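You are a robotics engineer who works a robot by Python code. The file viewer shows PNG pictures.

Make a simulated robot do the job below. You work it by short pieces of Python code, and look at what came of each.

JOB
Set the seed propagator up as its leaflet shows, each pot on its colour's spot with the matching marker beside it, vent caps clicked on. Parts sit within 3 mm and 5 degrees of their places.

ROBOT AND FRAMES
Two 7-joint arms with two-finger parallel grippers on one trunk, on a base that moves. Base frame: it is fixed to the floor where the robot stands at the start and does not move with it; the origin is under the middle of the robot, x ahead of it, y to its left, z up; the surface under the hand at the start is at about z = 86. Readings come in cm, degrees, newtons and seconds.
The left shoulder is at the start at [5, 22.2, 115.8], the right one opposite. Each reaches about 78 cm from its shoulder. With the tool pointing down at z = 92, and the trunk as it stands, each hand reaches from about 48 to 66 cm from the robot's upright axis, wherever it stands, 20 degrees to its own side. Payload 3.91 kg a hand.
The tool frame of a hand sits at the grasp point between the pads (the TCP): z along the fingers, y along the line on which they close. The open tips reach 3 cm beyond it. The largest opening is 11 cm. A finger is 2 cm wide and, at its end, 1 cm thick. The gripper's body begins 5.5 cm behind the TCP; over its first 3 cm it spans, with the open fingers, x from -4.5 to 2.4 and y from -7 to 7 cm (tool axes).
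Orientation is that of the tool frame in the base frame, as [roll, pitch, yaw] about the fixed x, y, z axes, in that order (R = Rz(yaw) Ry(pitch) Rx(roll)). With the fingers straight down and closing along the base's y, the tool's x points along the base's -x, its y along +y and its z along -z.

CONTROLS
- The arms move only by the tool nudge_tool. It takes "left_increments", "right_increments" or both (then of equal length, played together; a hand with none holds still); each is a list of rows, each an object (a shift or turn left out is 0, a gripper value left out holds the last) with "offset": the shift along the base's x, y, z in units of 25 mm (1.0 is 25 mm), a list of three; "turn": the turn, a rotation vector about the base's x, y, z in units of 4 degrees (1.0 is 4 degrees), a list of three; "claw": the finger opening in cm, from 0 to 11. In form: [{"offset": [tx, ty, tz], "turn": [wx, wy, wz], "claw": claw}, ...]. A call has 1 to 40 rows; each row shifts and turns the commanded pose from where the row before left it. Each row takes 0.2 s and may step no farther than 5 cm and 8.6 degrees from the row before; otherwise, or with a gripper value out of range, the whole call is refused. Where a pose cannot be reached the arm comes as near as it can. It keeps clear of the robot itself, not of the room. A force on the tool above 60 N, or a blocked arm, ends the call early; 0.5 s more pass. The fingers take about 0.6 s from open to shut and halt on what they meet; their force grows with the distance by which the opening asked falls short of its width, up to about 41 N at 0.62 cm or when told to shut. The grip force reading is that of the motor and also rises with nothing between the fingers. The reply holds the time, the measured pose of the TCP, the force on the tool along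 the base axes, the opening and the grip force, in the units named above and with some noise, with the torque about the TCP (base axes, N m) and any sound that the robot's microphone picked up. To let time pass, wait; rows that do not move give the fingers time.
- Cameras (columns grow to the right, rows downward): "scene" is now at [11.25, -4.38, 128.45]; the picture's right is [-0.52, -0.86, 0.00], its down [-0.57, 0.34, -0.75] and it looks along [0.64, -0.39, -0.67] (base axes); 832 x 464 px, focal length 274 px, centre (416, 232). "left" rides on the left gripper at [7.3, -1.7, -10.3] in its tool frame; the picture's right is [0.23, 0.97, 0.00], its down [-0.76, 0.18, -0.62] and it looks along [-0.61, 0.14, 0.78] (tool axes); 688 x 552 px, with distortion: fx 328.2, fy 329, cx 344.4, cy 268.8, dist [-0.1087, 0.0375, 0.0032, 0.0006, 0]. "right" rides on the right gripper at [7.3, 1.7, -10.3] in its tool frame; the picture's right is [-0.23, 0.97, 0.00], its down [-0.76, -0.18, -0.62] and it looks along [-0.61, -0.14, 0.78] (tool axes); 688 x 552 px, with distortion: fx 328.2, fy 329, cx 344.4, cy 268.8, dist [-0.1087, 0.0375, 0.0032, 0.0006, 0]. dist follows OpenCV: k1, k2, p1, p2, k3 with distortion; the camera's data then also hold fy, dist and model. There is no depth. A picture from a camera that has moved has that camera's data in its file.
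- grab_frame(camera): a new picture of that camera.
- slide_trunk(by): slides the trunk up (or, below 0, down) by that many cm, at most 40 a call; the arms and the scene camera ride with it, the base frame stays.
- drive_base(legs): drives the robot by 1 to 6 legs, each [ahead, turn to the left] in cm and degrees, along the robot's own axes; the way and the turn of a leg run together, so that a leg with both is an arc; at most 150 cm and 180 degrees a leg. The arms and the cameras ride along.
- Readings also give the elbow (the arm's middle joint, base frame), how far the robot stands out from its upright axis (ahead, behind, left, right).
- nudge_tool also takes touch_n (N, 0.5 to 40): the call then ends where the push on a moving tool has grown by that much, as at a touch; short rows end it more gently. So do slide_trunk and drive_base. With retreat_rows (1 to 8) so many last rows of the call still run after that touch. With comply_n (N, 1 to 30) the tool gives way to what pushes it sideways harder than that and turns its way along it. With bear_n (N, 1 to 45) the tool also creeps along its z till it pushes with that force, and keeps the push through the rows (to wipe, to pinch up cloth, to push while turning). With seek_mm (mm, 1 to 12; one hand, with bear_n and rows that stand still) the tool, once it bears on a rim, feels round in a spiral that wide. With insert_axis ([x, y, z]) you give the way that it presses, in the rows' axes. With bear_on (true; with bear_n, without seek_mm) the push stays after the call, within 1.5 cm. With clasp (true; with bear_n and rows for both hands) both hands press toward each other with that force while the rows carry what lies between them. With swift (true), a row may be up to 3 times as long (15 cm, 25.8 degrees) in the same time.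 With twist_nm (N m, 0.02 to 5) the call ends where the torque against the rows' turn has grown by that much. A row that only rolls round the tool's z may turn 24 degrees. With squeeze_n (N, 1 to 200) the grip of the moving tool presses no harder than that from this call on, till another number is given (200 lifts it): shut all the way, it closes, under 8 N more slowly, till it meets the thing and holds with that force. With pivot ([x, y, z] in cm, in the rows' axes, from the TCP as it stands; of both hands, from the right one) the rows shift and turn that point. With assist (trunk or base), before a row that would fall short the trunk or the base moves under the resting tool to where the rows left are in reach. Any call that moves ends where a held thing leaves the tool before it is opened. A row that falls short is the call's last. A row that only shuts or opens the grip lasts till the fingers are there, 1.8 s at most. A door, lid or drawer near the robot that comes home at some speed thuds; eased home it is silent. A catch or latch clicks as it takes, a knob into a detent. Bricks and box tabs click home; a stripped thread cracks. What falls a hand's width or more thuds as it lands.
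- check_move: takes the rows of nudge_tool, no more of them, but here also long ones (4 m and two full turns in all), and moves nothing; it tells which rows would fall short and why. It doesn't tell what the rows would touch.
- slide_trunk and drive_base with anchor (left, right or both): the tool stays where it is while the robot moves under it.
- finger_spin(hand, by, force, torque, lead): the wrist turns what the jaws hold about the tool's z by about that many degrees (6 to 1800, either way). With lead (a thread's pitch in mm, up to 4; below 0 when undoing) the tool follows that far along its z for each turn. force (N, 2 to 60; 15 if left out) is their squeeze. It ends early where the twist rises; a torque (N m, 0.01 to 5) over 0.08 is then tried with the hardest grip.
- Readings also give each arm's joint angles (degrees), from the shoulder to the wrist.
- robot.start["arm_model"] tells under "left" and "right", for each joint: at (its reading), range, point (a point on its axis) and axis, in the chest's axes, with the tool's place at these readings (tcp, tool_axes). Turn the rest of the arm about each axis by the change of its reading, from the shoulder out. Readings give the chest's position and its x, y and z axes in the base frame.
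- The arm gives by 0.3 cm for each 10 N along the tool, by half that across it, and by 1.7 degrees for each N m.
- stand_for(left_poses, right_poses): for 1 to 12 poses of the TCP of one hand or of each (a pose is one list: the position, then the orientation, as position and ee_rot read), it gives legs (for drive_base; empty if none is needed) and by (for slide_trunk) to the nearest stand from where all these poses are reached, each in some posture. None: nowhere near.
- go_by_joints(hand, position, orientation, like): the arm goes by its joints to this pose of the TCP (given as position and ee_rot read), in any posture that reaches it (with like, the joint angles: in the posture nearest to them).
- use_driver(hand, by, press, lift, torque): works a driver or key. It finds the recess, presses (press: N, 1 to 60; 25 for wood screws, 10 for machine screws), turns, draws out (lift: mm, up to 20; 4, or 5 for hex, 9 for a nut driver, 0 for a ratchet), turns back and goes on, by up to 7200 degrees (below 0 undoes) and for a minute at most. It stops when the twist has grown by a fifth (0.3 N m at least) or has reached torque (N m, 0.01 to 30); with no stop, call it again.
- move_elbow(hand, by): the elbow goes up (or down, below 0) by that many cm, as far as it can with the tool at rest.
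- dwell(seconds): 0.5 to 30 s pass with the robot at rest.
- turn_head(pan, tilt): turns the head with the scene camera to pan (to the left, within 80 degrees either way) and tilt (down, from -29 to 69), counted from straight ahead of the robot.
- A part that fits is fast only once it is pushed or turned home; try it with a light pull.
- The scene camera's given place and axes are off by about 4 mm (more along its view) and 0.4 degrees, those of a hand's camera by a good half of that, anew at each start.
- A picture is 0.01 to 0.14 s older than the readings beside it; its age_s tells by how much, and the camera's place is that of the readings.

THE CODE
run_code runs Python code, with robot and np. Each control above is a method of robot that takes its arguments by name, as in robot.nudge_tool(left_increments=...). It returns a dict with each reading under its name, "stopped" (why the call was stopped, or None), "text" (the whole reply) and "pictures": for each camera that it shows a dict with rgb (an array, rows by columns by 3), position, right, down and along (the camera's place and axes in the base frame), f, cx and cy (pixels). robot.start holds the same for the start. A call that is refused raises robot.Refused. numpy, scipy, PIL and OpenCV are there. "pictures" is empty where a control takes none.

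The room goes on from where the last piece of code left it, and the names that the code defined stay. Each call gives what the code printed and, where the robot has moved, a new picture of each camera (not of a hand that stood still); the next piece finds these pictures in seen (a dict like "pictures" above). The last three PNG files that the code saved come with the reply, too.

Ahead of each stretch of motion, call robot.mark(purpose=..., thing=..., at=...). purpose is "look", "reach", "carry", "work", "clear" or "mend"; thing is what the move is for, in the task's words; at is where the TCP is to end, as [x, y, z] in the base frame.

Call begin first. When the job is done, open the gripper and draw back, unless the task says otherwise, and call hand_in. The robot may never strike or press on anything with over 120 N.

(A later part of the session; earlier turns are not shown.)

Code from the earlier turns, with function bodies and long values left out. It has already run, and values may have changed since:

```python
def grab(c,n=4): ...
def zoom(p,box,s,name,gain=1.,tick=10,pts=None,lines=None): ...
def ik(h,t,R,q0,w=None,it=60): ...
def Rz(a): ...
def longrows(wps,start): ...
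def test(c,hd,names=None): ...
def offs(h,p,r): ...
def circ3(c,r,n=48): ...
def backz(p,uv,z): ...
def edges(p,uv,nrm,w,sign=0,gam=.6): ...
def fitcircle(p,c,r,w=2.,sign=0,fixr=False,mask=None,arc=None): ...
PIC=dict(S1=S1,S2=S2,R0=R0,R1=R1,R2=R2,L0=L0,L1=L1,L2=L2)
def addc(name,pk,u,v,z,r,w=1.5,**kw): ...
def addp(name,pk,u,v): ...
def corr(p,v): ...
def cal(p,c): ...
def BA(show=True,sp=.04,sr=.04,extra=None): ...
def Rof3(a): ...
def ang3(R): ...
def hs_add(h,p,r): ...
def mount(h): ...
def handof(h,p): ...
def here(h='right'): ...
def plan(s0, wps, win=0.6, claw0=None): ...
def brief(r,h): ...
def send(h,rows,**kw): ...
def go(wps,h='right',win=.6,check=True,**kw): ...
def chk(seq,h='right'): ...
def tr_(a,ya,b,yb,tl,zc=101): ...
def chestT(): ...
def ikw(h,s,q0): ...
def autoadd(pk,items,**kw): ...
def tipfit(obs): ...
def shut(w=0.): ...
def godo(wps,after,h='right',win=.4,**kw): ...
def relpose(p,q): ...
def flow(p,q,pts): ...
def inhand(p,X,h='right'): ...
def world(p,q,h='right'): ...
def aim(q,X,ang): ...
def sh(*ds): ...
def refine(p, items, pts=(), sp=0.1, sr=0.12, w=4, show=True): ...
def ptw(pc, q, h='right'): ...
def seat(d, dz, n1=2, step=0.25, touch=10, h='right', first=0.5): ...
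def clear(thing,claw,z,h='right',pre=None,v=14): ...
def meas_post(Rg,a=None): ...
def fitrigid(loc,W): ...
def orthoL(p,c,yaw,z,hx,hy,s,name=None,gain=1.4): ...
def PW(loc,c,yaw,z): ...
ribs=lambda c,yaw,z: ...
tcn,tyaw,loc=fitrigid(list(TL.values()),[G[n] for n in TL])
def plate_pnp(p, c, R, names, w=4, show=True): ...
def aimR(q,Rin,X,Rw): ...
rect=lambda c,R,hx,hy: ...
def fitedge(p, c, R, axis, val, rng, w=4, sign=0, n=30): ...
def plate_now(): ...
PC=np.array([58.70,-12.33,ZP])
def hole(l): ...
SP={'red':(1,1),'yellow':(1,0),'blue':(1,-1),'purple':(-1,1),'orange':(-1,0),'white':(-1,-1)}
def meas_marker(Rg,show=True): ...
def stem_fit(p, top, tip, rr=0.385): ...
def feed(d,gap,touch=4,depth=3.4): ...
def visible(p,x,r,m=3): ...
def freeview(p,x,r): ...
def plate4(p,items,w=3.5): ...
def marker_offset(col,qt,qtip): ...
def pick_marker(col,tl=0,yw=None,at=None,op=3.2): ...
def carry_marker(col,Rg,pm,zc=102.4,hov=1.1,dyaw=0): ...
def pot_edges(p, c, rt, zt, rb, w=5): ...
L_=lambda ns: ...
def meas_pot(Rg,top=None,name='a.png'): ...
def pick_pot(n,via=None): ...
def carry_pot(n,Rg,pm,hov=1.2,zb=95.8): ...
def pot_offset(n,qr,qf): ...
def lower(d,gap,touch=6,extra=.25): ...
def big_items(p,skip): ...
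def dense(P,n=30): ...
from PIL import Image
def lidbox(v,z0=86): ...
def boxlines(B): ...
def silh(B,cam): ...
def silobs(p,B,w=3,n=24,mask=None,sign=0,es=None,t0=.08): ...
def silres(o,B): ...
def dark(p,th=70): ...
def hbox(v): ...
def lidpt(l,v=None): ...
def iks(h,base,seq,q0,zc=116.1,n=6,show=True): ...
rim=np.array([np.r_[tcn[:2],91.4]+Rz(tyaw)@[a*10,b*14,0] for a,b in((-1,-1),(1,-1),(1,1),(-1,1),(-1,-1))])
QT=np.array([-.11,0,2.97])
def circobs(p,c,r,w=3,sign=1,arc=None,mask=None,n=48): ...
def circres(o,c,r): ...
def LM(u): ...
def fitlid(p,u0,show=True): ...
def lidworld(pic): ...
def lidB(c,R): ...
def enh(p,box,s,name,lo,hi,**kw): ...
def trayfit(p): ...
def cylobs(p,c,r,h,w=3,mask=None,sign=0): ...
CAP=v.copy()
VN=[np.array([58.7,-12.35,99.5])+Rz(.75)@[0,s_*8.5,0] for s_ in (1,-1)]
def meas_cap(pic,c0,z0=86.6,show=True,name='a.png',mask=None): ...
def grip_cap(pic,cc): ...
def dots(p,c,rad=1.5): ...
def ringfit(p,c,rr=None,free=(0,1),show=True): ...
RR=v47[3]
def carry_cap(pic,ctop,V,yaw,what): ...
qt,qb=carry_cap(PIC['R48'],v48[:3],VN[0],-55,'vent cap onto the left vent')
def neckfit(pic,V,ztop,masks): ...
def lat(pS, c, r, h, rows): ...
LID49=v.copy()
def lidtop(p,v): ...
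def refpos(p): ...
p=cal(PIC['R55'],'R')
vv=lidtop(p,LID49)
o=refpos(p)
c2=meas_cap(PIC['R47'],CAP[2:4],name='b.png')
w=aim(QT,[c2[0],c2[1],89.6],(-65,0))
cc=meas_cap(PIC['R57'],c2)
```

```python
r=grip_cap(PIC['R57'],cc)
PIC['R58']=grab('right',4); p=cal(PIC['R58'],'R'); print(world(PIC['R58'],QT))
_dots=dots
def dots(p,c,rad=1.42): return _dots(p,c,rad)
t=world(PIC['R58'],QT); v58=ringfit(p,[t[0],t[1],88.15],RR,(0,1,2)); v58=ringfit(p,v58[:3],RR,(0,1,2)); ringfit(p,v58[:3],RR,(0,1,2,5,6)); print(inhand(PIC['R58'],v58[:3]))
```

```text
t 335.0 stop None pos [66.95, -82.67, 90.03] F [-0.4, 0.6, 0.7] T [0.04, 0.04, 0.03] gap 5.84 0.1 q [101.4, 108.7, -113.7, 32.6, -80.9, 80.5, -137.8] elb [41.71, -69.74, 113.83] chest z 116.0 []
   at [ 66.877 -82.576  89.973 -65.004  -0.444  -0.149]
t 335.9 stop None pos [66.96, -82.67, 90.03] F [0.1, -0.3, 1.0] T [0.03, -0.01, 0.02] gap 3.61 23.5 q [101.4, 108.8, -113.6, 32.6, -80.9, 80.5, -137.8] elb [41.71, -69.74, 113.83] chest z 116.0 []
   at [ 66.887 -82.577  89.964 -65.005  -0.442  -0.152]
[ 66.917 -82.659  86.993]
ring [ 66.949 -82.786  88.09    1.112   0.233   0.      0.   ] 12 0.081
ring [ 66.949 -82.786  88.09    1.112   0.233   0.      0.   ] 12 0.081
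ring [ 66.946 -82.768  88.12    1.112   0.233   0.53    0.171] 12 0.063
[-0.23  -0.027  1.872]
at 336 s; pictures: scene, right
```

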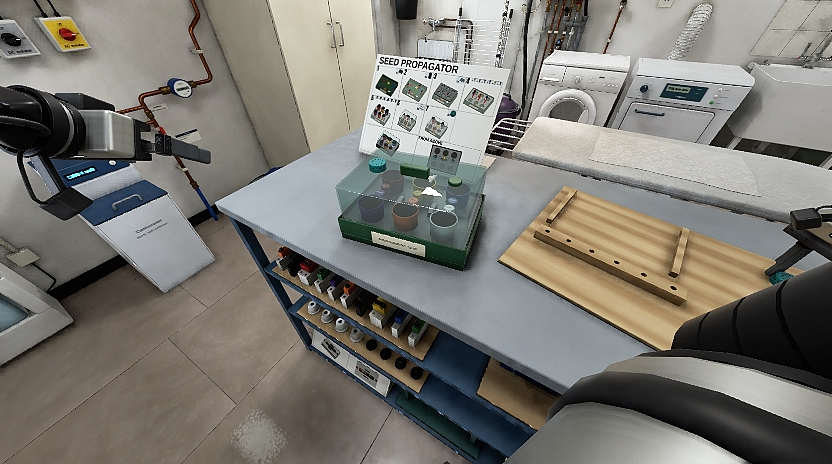

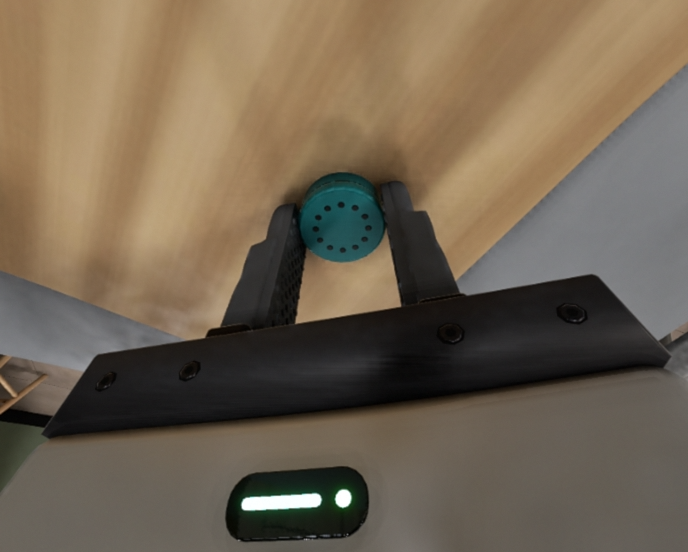

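```python
qt,qb=carry_cap(PIC['R58'],v58[:3],VN[1],-70,'second vent cap onto the right vent')
PIC['R59']=grab('right',4); PIC['S_o']=grab('scene',5); p=cal(PIC['R59'],'R')
cb=world(PIC['R59'],qb); print('cap bottom',cb); vr=ringfit(p,world(PIC['R59'],qt),RR,(0,1,2))
for z in (99.0,99.1,99.2): print(neckfit(PIC['R59'],VN[1],z,None))
pS=cal(PIC['S_o'],'S')
a=lat(pS,cb,1.83,1.5,np.linspace(.5,1.3,5)); b=lat(pS,np.r_[VN[1][:2],99.1],1.39,.5,np.linspace(.2,.5,4)); print(a,b,'neck-cap sideways',b[1]-a[1])
zoom(p,(260,110,420,290),5,'a.png',1.4,10,lines=[circ3(cb,CAP[4]),circ3(neckfit(PIC['R59'],VN[1],99.1,None)[0],1.39)])
zoom(pS,(425,150,485,200),16,'b.png',1.4,5,lines=[circ3(cb,CAP[4]),circ3(VN[1],1.39),circ3(VN[1]-[0,0,.5],1.39)])
```

```text
t 340.6 stop None pos [58.65, -20.59, 105.02] F [0.1, 0.3, -0.1] T [-0.01, 0.0, 0.0] gap 3.61 24.1 q [86.4, 58.9, -69.8, 87.8, -92.4, 106.9, -28.3] elb [52.89, -47.44, 115.79] chest z 116.09 []
   at [ 58.608 -20.633 105.11  -69.876  -0.177  -0.265]
cap bottom [ 58.651 -20.863 101.707]
ring [ 58.647 -20.837 103.265   1.112   0.146   0.      0.   ] 12 0.128
(array([ 58.692, -20.896,  99.   ]), np.float64(0.04199718614199208), 35)
(array([ 58.691, -20.86 ,  99.1  ]), np.float64(0.04016163318003797), 35)
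(array([ 58.69 , -20.824,  99.2  ]), np.float64(0.05799301315156115), 35)
(array([-0.217,  0.976,  0.   ]), np.float64(-32.92906349101746), np.float64(1.800810476941252)) (array([-0.217,  0.976,  0.   ]), np.float64(-32.908293420170004), np.float64(1.373020670067068)) neck-cap sideways 0.020770070847454747
at 341 s; pictures: scene, right, a.png, b.png
```

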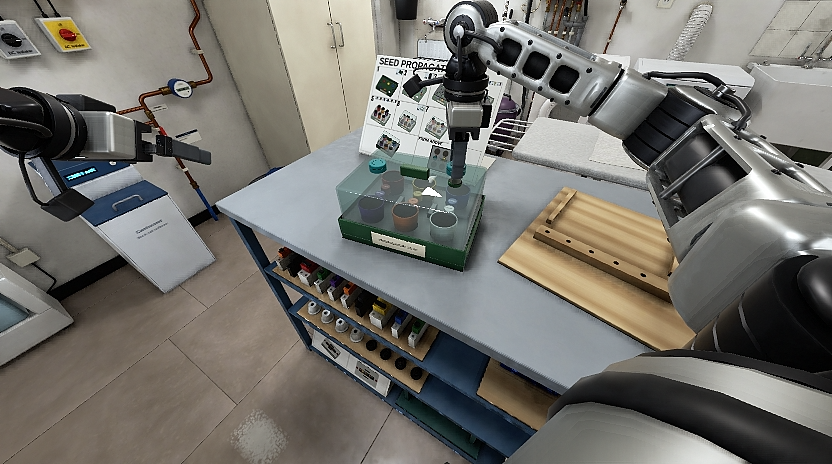

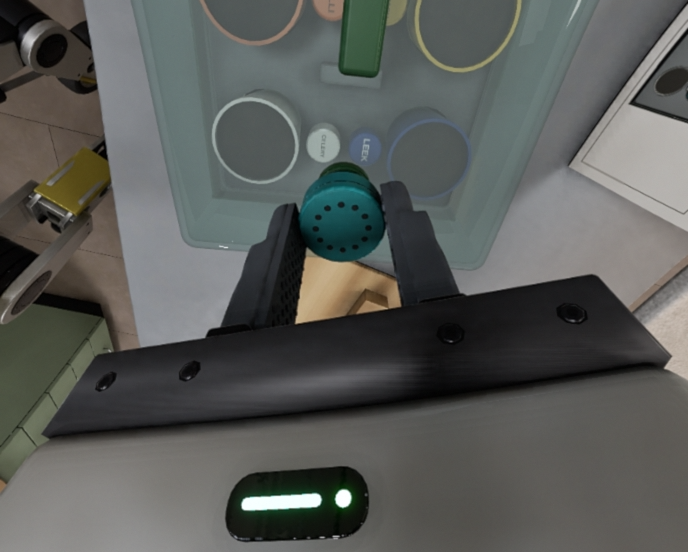

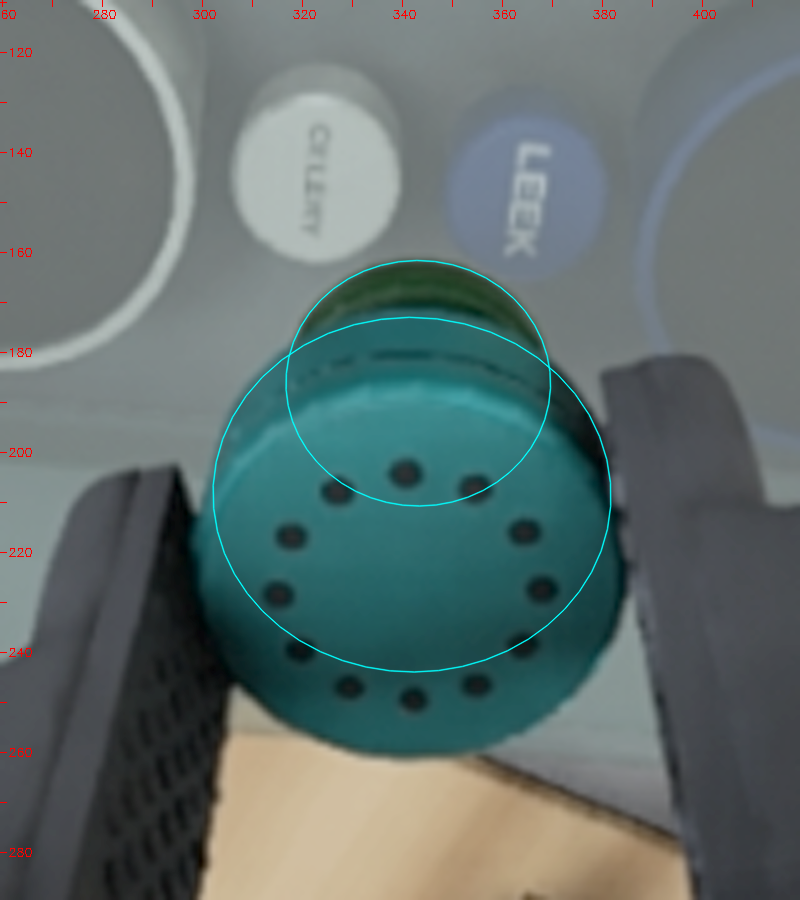

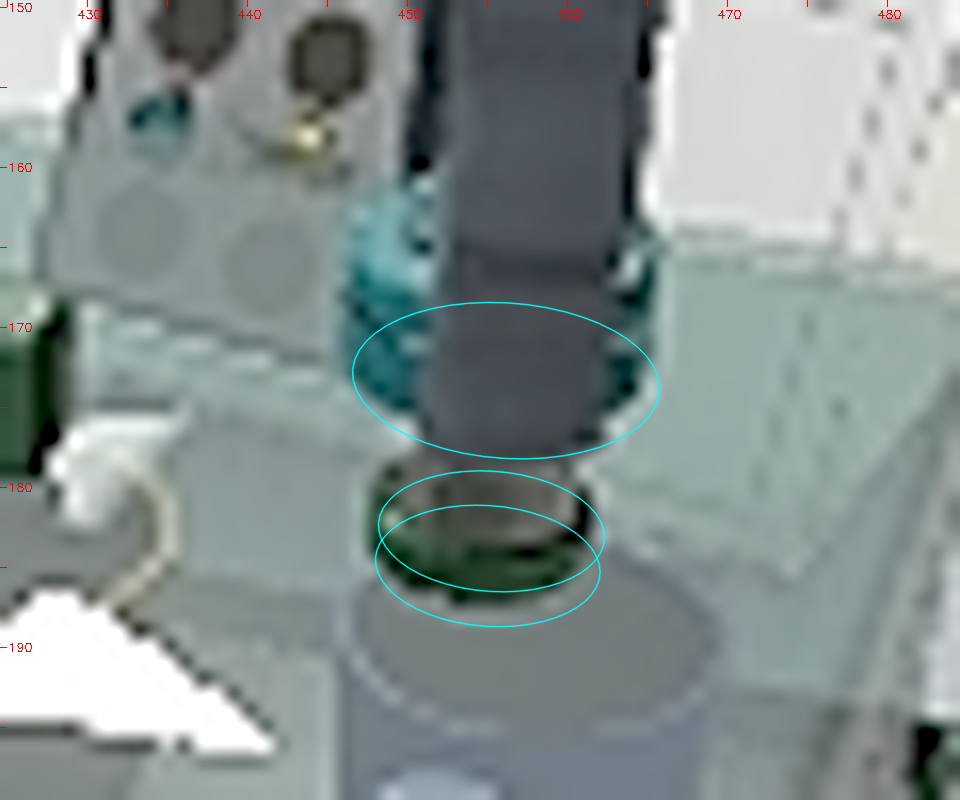

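```python
rows=sh(*[(.02,.01,-.5)]*2)+sh((0,0,-.4),(0,0,-.3))+sh(*[(0,0,-.2)]*6)
r=send('right',rows,touch_n=5,squeeze_n=200)
PIC['R60']=grab('right',4); cb=world(PIC['R60'],qb); print('cap bottom',cb,r.get('heard'))
if cb[2]<99.35:
    s=here(); robot.mark(purpose='work',thing='second vent cap',at=[float(s[0]),float(s[1]),float(s[2]-.1)])
    r=send('right',sh(*[(0,0,0)]*6),bear_n=20); print(r.get('heard'))
    PIC['R61']=grab('right',4); print('cap bottom',world(PIC['R61'],qb))
```

```text
t 343.3 stop stopped in row 10 (right hand): the force on the tool changed by as much as was asked; the commanded pose now lies on the row's line, as far along as the tool got pos [58.81, -20.6, 102.59] F [-1.6, 0.3, 0.4] T [-0.01, 0.05, -0.04] gap 3.56 40.0 q [83.4, 59.5, -70.6, 88.4, -93.4, 103.6, -28.7] elb [52.7, -48.12, 114.9] chest z 116.08 ["stopped in row 10 (right hand): the force on the tool changed by as much as was asked; the commanded pose now lies on the row's line, as far along as the tool got"]
   at [ 58.941 -20.685 102.539 -69.844  -0.247  -0.184]
cap bottom [ 58.987 -20.91   99.136] None
t 344.7 stop None pos [58.75, -20.73, 102.38] F [-1.9, -3.0, 20.7] T [-0.14, 0.15, -0.02] gap 3.56 39.8 q [82.9, 59.7, -70.4, 88.6, -93.7, 103.0, -28.7] elb [52.91, -48.37, 114.98] chest z 116.1 ['heard: snap']
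   at [ 58.736 -20.673 102.454 -70.03   -0.429  -0.12 ]
snap
cap bottom [ 58.781 -20.887  99.05 ]
at 345 s; pictures: scene, right
```

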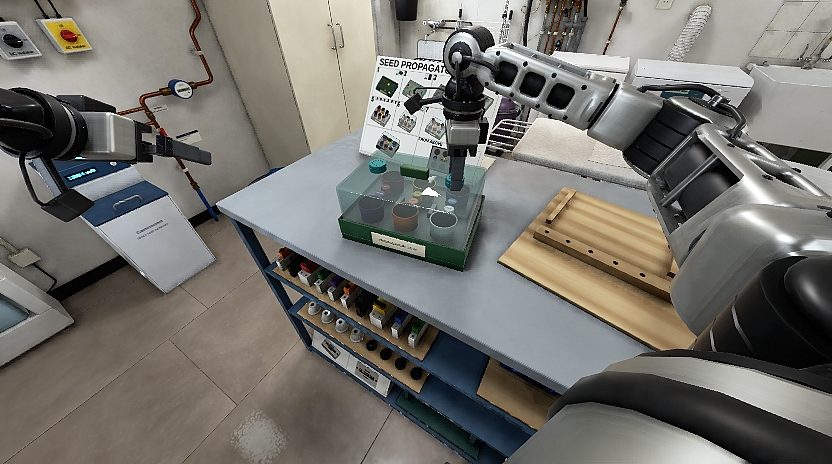

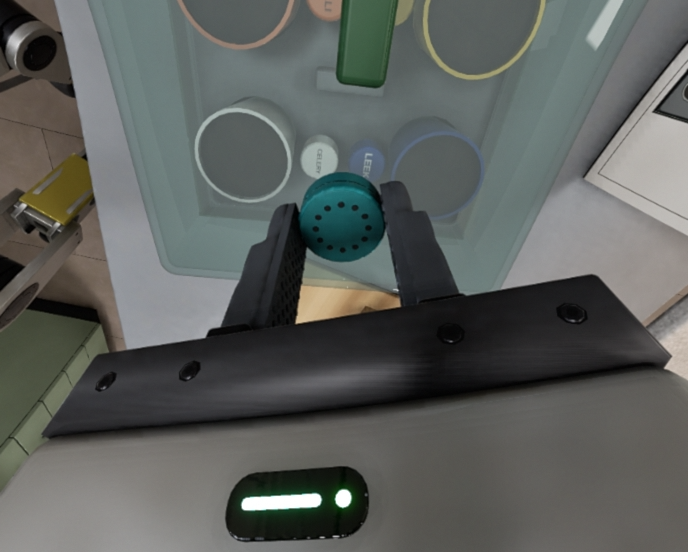

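```python
r=send('right',sh((-.02,0,.4),(-.02,0,.4),(0,0,.3),(0,0,.2),(0,0,0),(0,0,0),(0,0,0),(0,0,0)))
PIC['R62']=grab('right',4)
def relR(pic):
    p=cal(pic,'R'); out=[]
    for n_ in ('white','blue'):
        X=hole((1.4*SP[n_][0],8*SP[n_][1])); X[2]=94.05; f_=fitcircle(p,X,1.08,4,fixr=True,mask=lambda e:e[:,1]<172); out.append((f_[0]-X)[:2])
    for n_ in ('white','blue','yellow'):
        X=hole((5.6*SP[n_][0],8*SP[n_][1])); X[2]=94.47; f_=fitcircle(p,X,2.5,3,fixr=True,sign=1); out.append((f_[0]-X)[:2])
    o=np.array(out); X=hole((-5.6,-8)); X[2]=94.47; rr=fitcircle(p,X,2.75,2,sign=-1)[1]
    cb=world(pic,qb); print(o.ravel(),'cap-ref',cb[:2]-np.median(o,0)-hole((0,-8.5))[:2],'z',cb[2],'rim r',rr)
for k in ('R59','R60','R61','R62'): relR(PIC[k])
```

```text
t 346.4 stop None pos [58.76, -20.64, 102.61] F [-0.3, 1.2, -1.5] T [-0.07, -0.03, -0.01] gap 3.56 40.4 q [83.3, 59.6, -70.3, 88.8, -93.5, 103.8, -28.4] elb [52.74, -48.12, 115.0] chest z 116.19 []
   at [ 58.773 -20.667 102.507 -69.942  -0.064  -0.342]
[-0.118 -0.054 -0.203 -0.037 -0.183 -0.163 -0.169 -0.122 -0.193 -0.085] cap-ref [0.032 0.052] z 101.7077723315385 rim r 2.7430630244981433
[ 0.108 -0.122  0.049 -0.099  0.037 -0.238  0.05  -0.201  0.027 -0.172] cap-ref [0.137 0.091] z 99.13621410250636 rim r 2.7337491603997686
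[-0.048 -0.105 -0.063 -0.084 -0.121 -0.199 -0.083 -0.183 -0.092 -0.148] cap-ref [0.063 0.091] z 99.05082496609243 rim r 2.7484357940824866
[-0.019 -0.099 -0.076 -0.085 -0.083 -0.214 -0.107 -0.178 -0.119 -0.158] cap-ref [0.096 0.082] z 99.1050089238347 rim r 2.7322722886142543
at 346 s; pictures: scene
```

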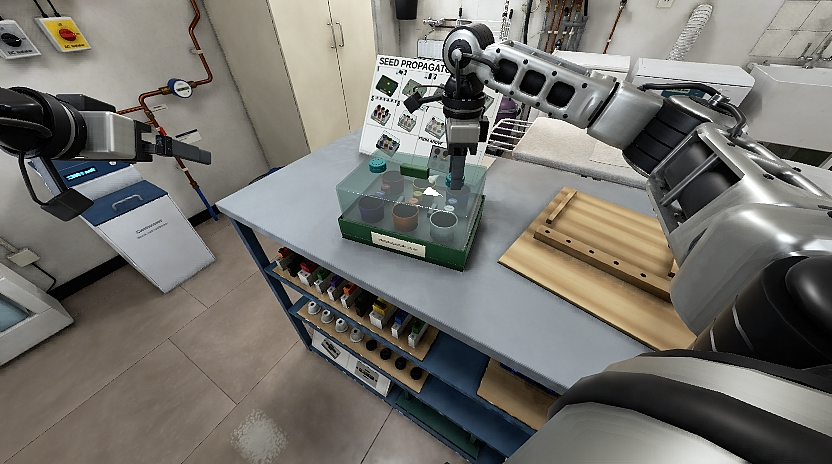

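```python
r=clear('second vent cap',6.5,107,pre=np.array([-.07,-.04,-.15]))
PIC['R63']=grab('right',4); PIC['S_p']=grab('scene',5); p=cal(PIC['R63'],'R')
vr=ringfit(p,[58.8,-20.87,100.58],RR,(0,1,2)); vr=ringfit(p,vr[:3],RR,(0,1,2,5,6))
p6=cal(PIC['R56'],'R'); v6=ringfit(p6,[58.7,-3.85,100.58],RR,(0,1,2)); v6=ringfit(p6,v6[:3],RR,(0,1,2,5,6))
ct=np.r_[tcn[:2],91.3]
print('far edge',fitedge(p,ct,Rz(tyaw),0,10,(-12,-2),4,1),'near edge',fitedge(p,ct,Rz(tyaw),0,-10,(-12,-2),4,1),'right end',fitedge(p,ct,Rz(tyaw),1,-14,(-2,3),4,1))
zoom(p,(100,0,600,320),2.2,'a.png',1.1,20,lines=[dense(rim)]+[circ3(np.r_[hole((5.6*a,8*b))[:2],94.47],2.75) for a,b in SP.values()])
```

```text
t 348.3 stop None pos [58.83, -20.41, 106.99] F [-0.5, 0.7, -0.6] T [0.02, 0.01, 0.02] gap 6.5 0.0 q [91.7, 58.2, -73.5, 85.7, -90.2, 107.9, -28.9] elb [52.87, -47.32, 117.18] chest z 116.08 []
   at [ 59.035 -20.588 106.986 -69.94   -0.128  -0.236]
ring [ 58.863 -20.945 100.574   1.112   0.146   0.      0.   ] 12 0.049
ring [ 58.862 -20.931 100.606   1.112   0.145   0.532   0.135] 12 0.039
ring [ 58.549  -3.854 100.501   1.112  -0.21    0.      0.   ] 12 0.038
ring [ 58.547  -3.848 100.513   1.112  -0.211   0.173   0.165] 12 0.035
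far edge (9.967, -0.21, 30) near edge (-10.033, -0.09, 30) right end (-14.088, -0.3, 10)
at 348 s; pictures: scene, right, a.png
```

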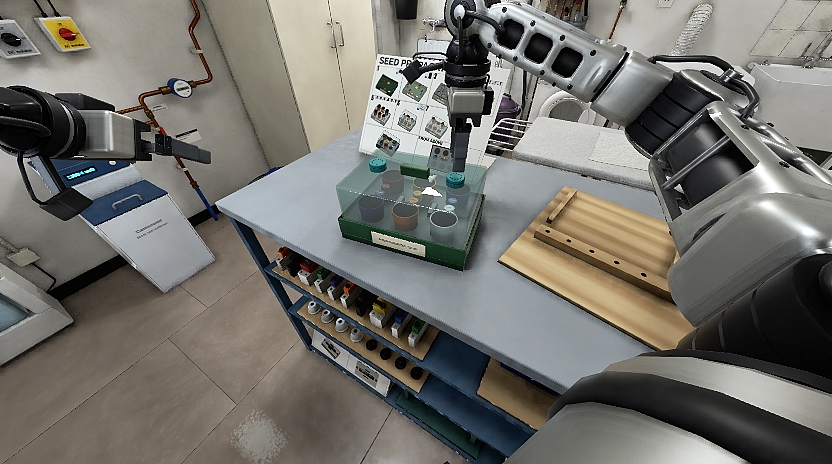

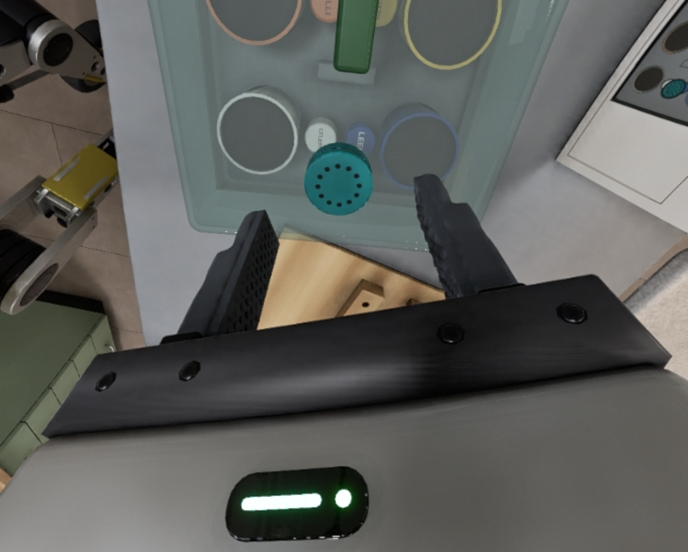

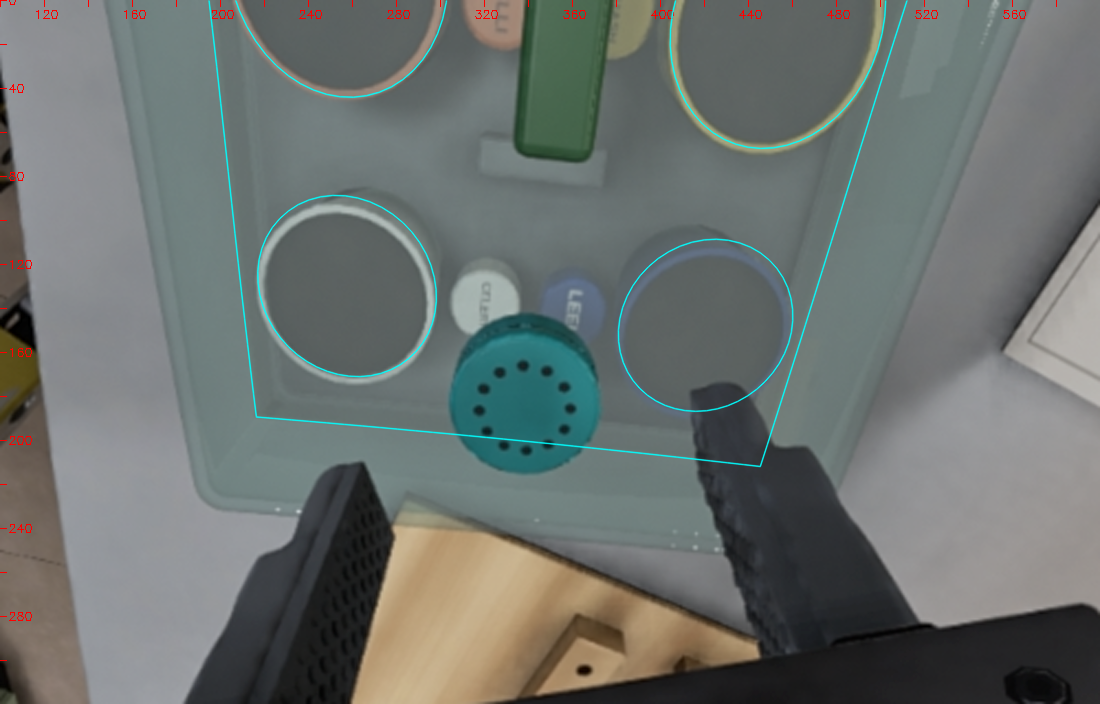

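```python
robot.mark(purpose='clear',thing='seed propagator',at=[55,-44,108])
r=go([((55,-44,108,-75,6),18,9.0)],win=.7,squeeze_n=200)
PIC['S_z']=grab('scene',6); pS=cal(PIC['S_z'],'S')
zoom(pS,(320,45,520,285),4.5,'a.png',1.1,20)
# the leaflet's own top view, for a last comparison
im=zoom(cal(PIC['S_g'],'S'),(675,205,780,280),9,'b.png',1.3,10)
im=zoom(cal(PIC['L1'],'L'),(410,60,540,220),6,None,1.3,200); Image.fromarray(im[::-1,::-1].copy()).save('c.png')
print(r['left_finger_gap'],r['right_finger_gap'])
```

```text
t 350.8 stop None pos [54.63, -44.17, 108.12] F [-0.4, 0.1, -0.3] T [-0.01, 0.04, -0.02] gap 9.0 0.0 q [89.7, 101.1, -67.0, 118.6, -82.2, 114.7, -33.4] elb [44.5, -67.46, 116.81] chest z 116.09 []
   at [ 54.754 -44.065 108.096 -75.041   5.916   0.219]
10.99 9.0
at 351 s; pictures: scene, right, a.png, b.png, c.png
```

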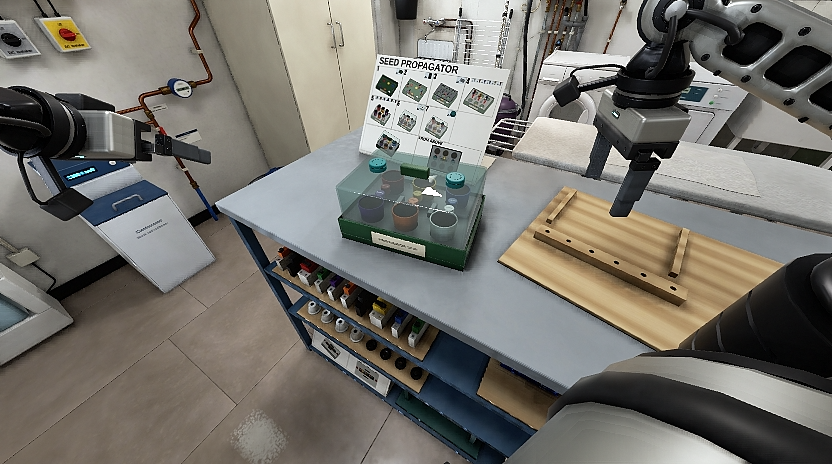

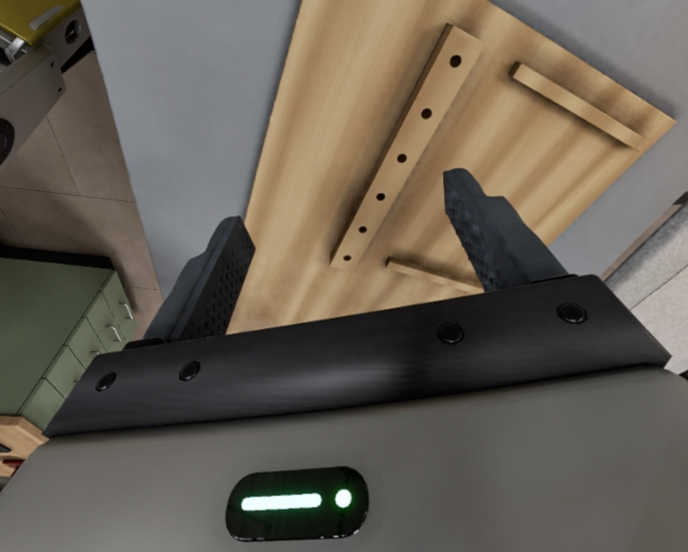

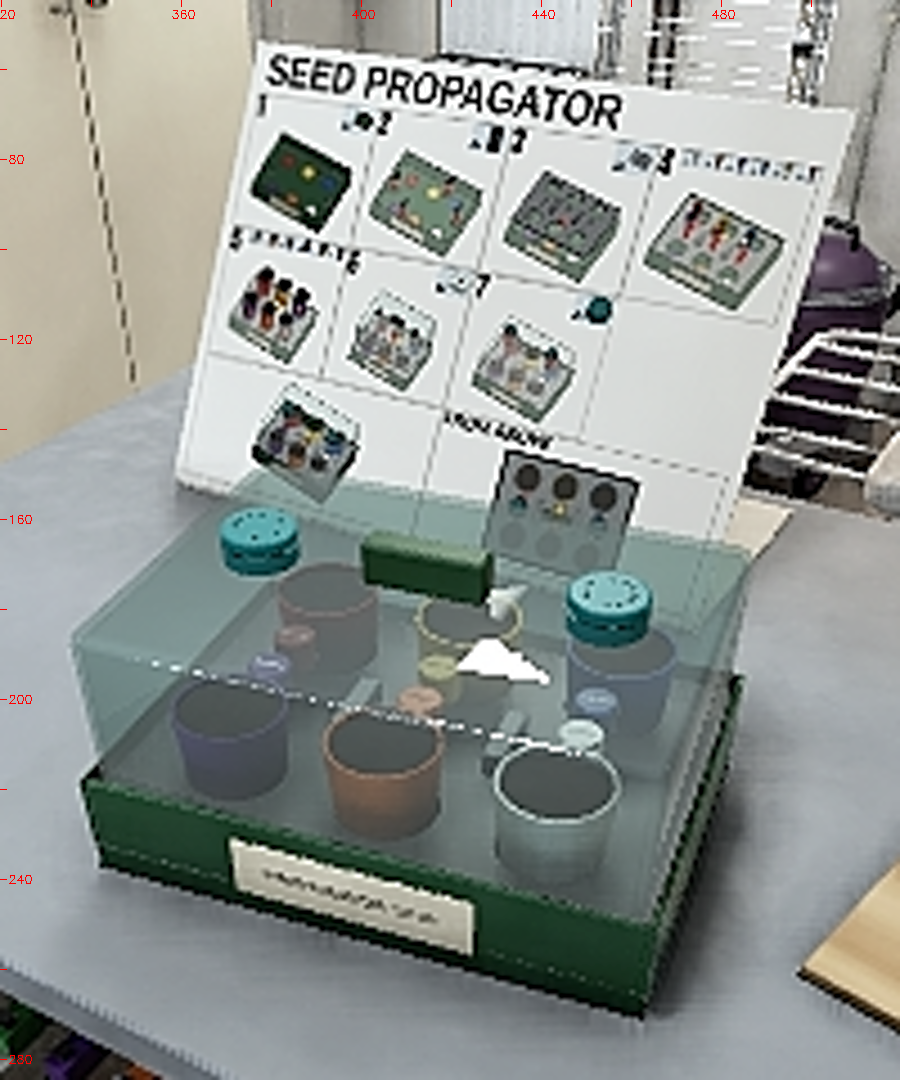

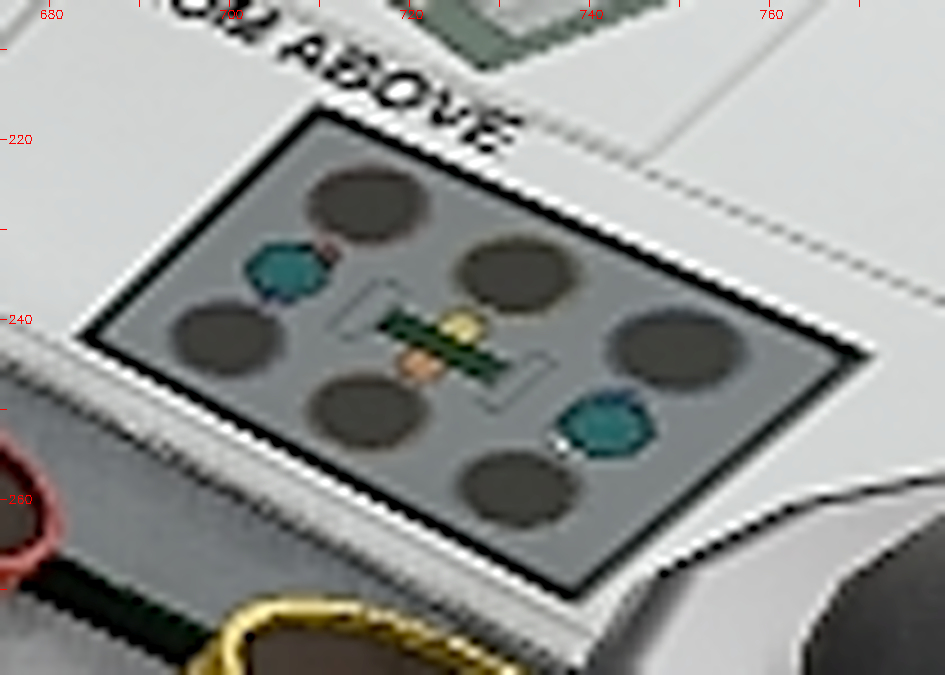

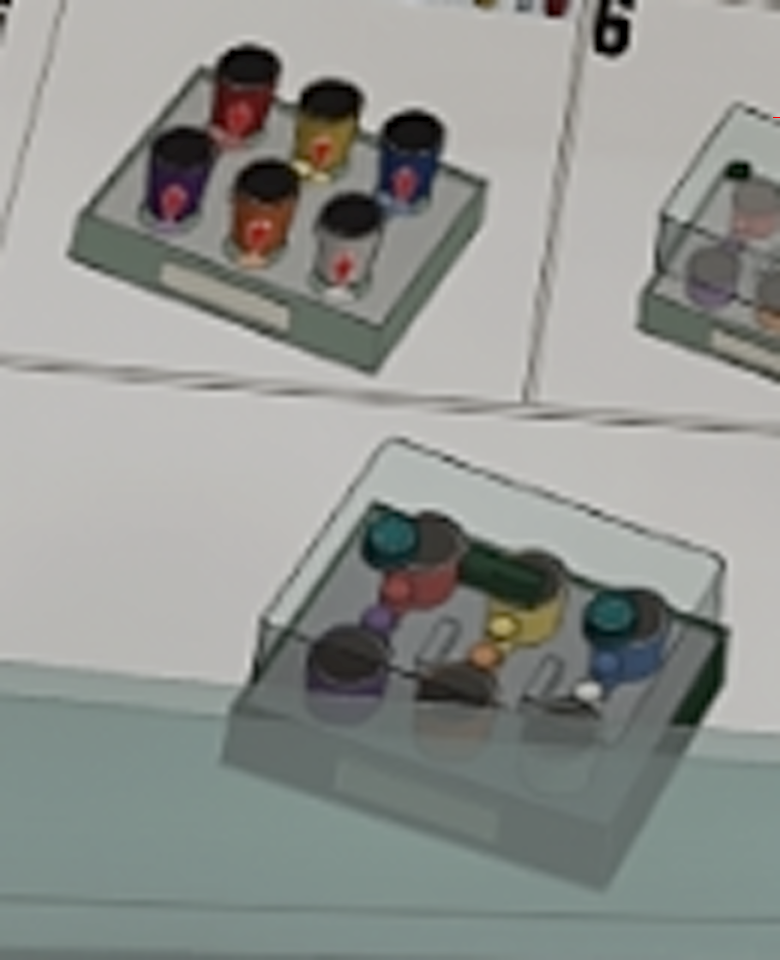

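Request:
hand_in()

```text
Handed in.
```

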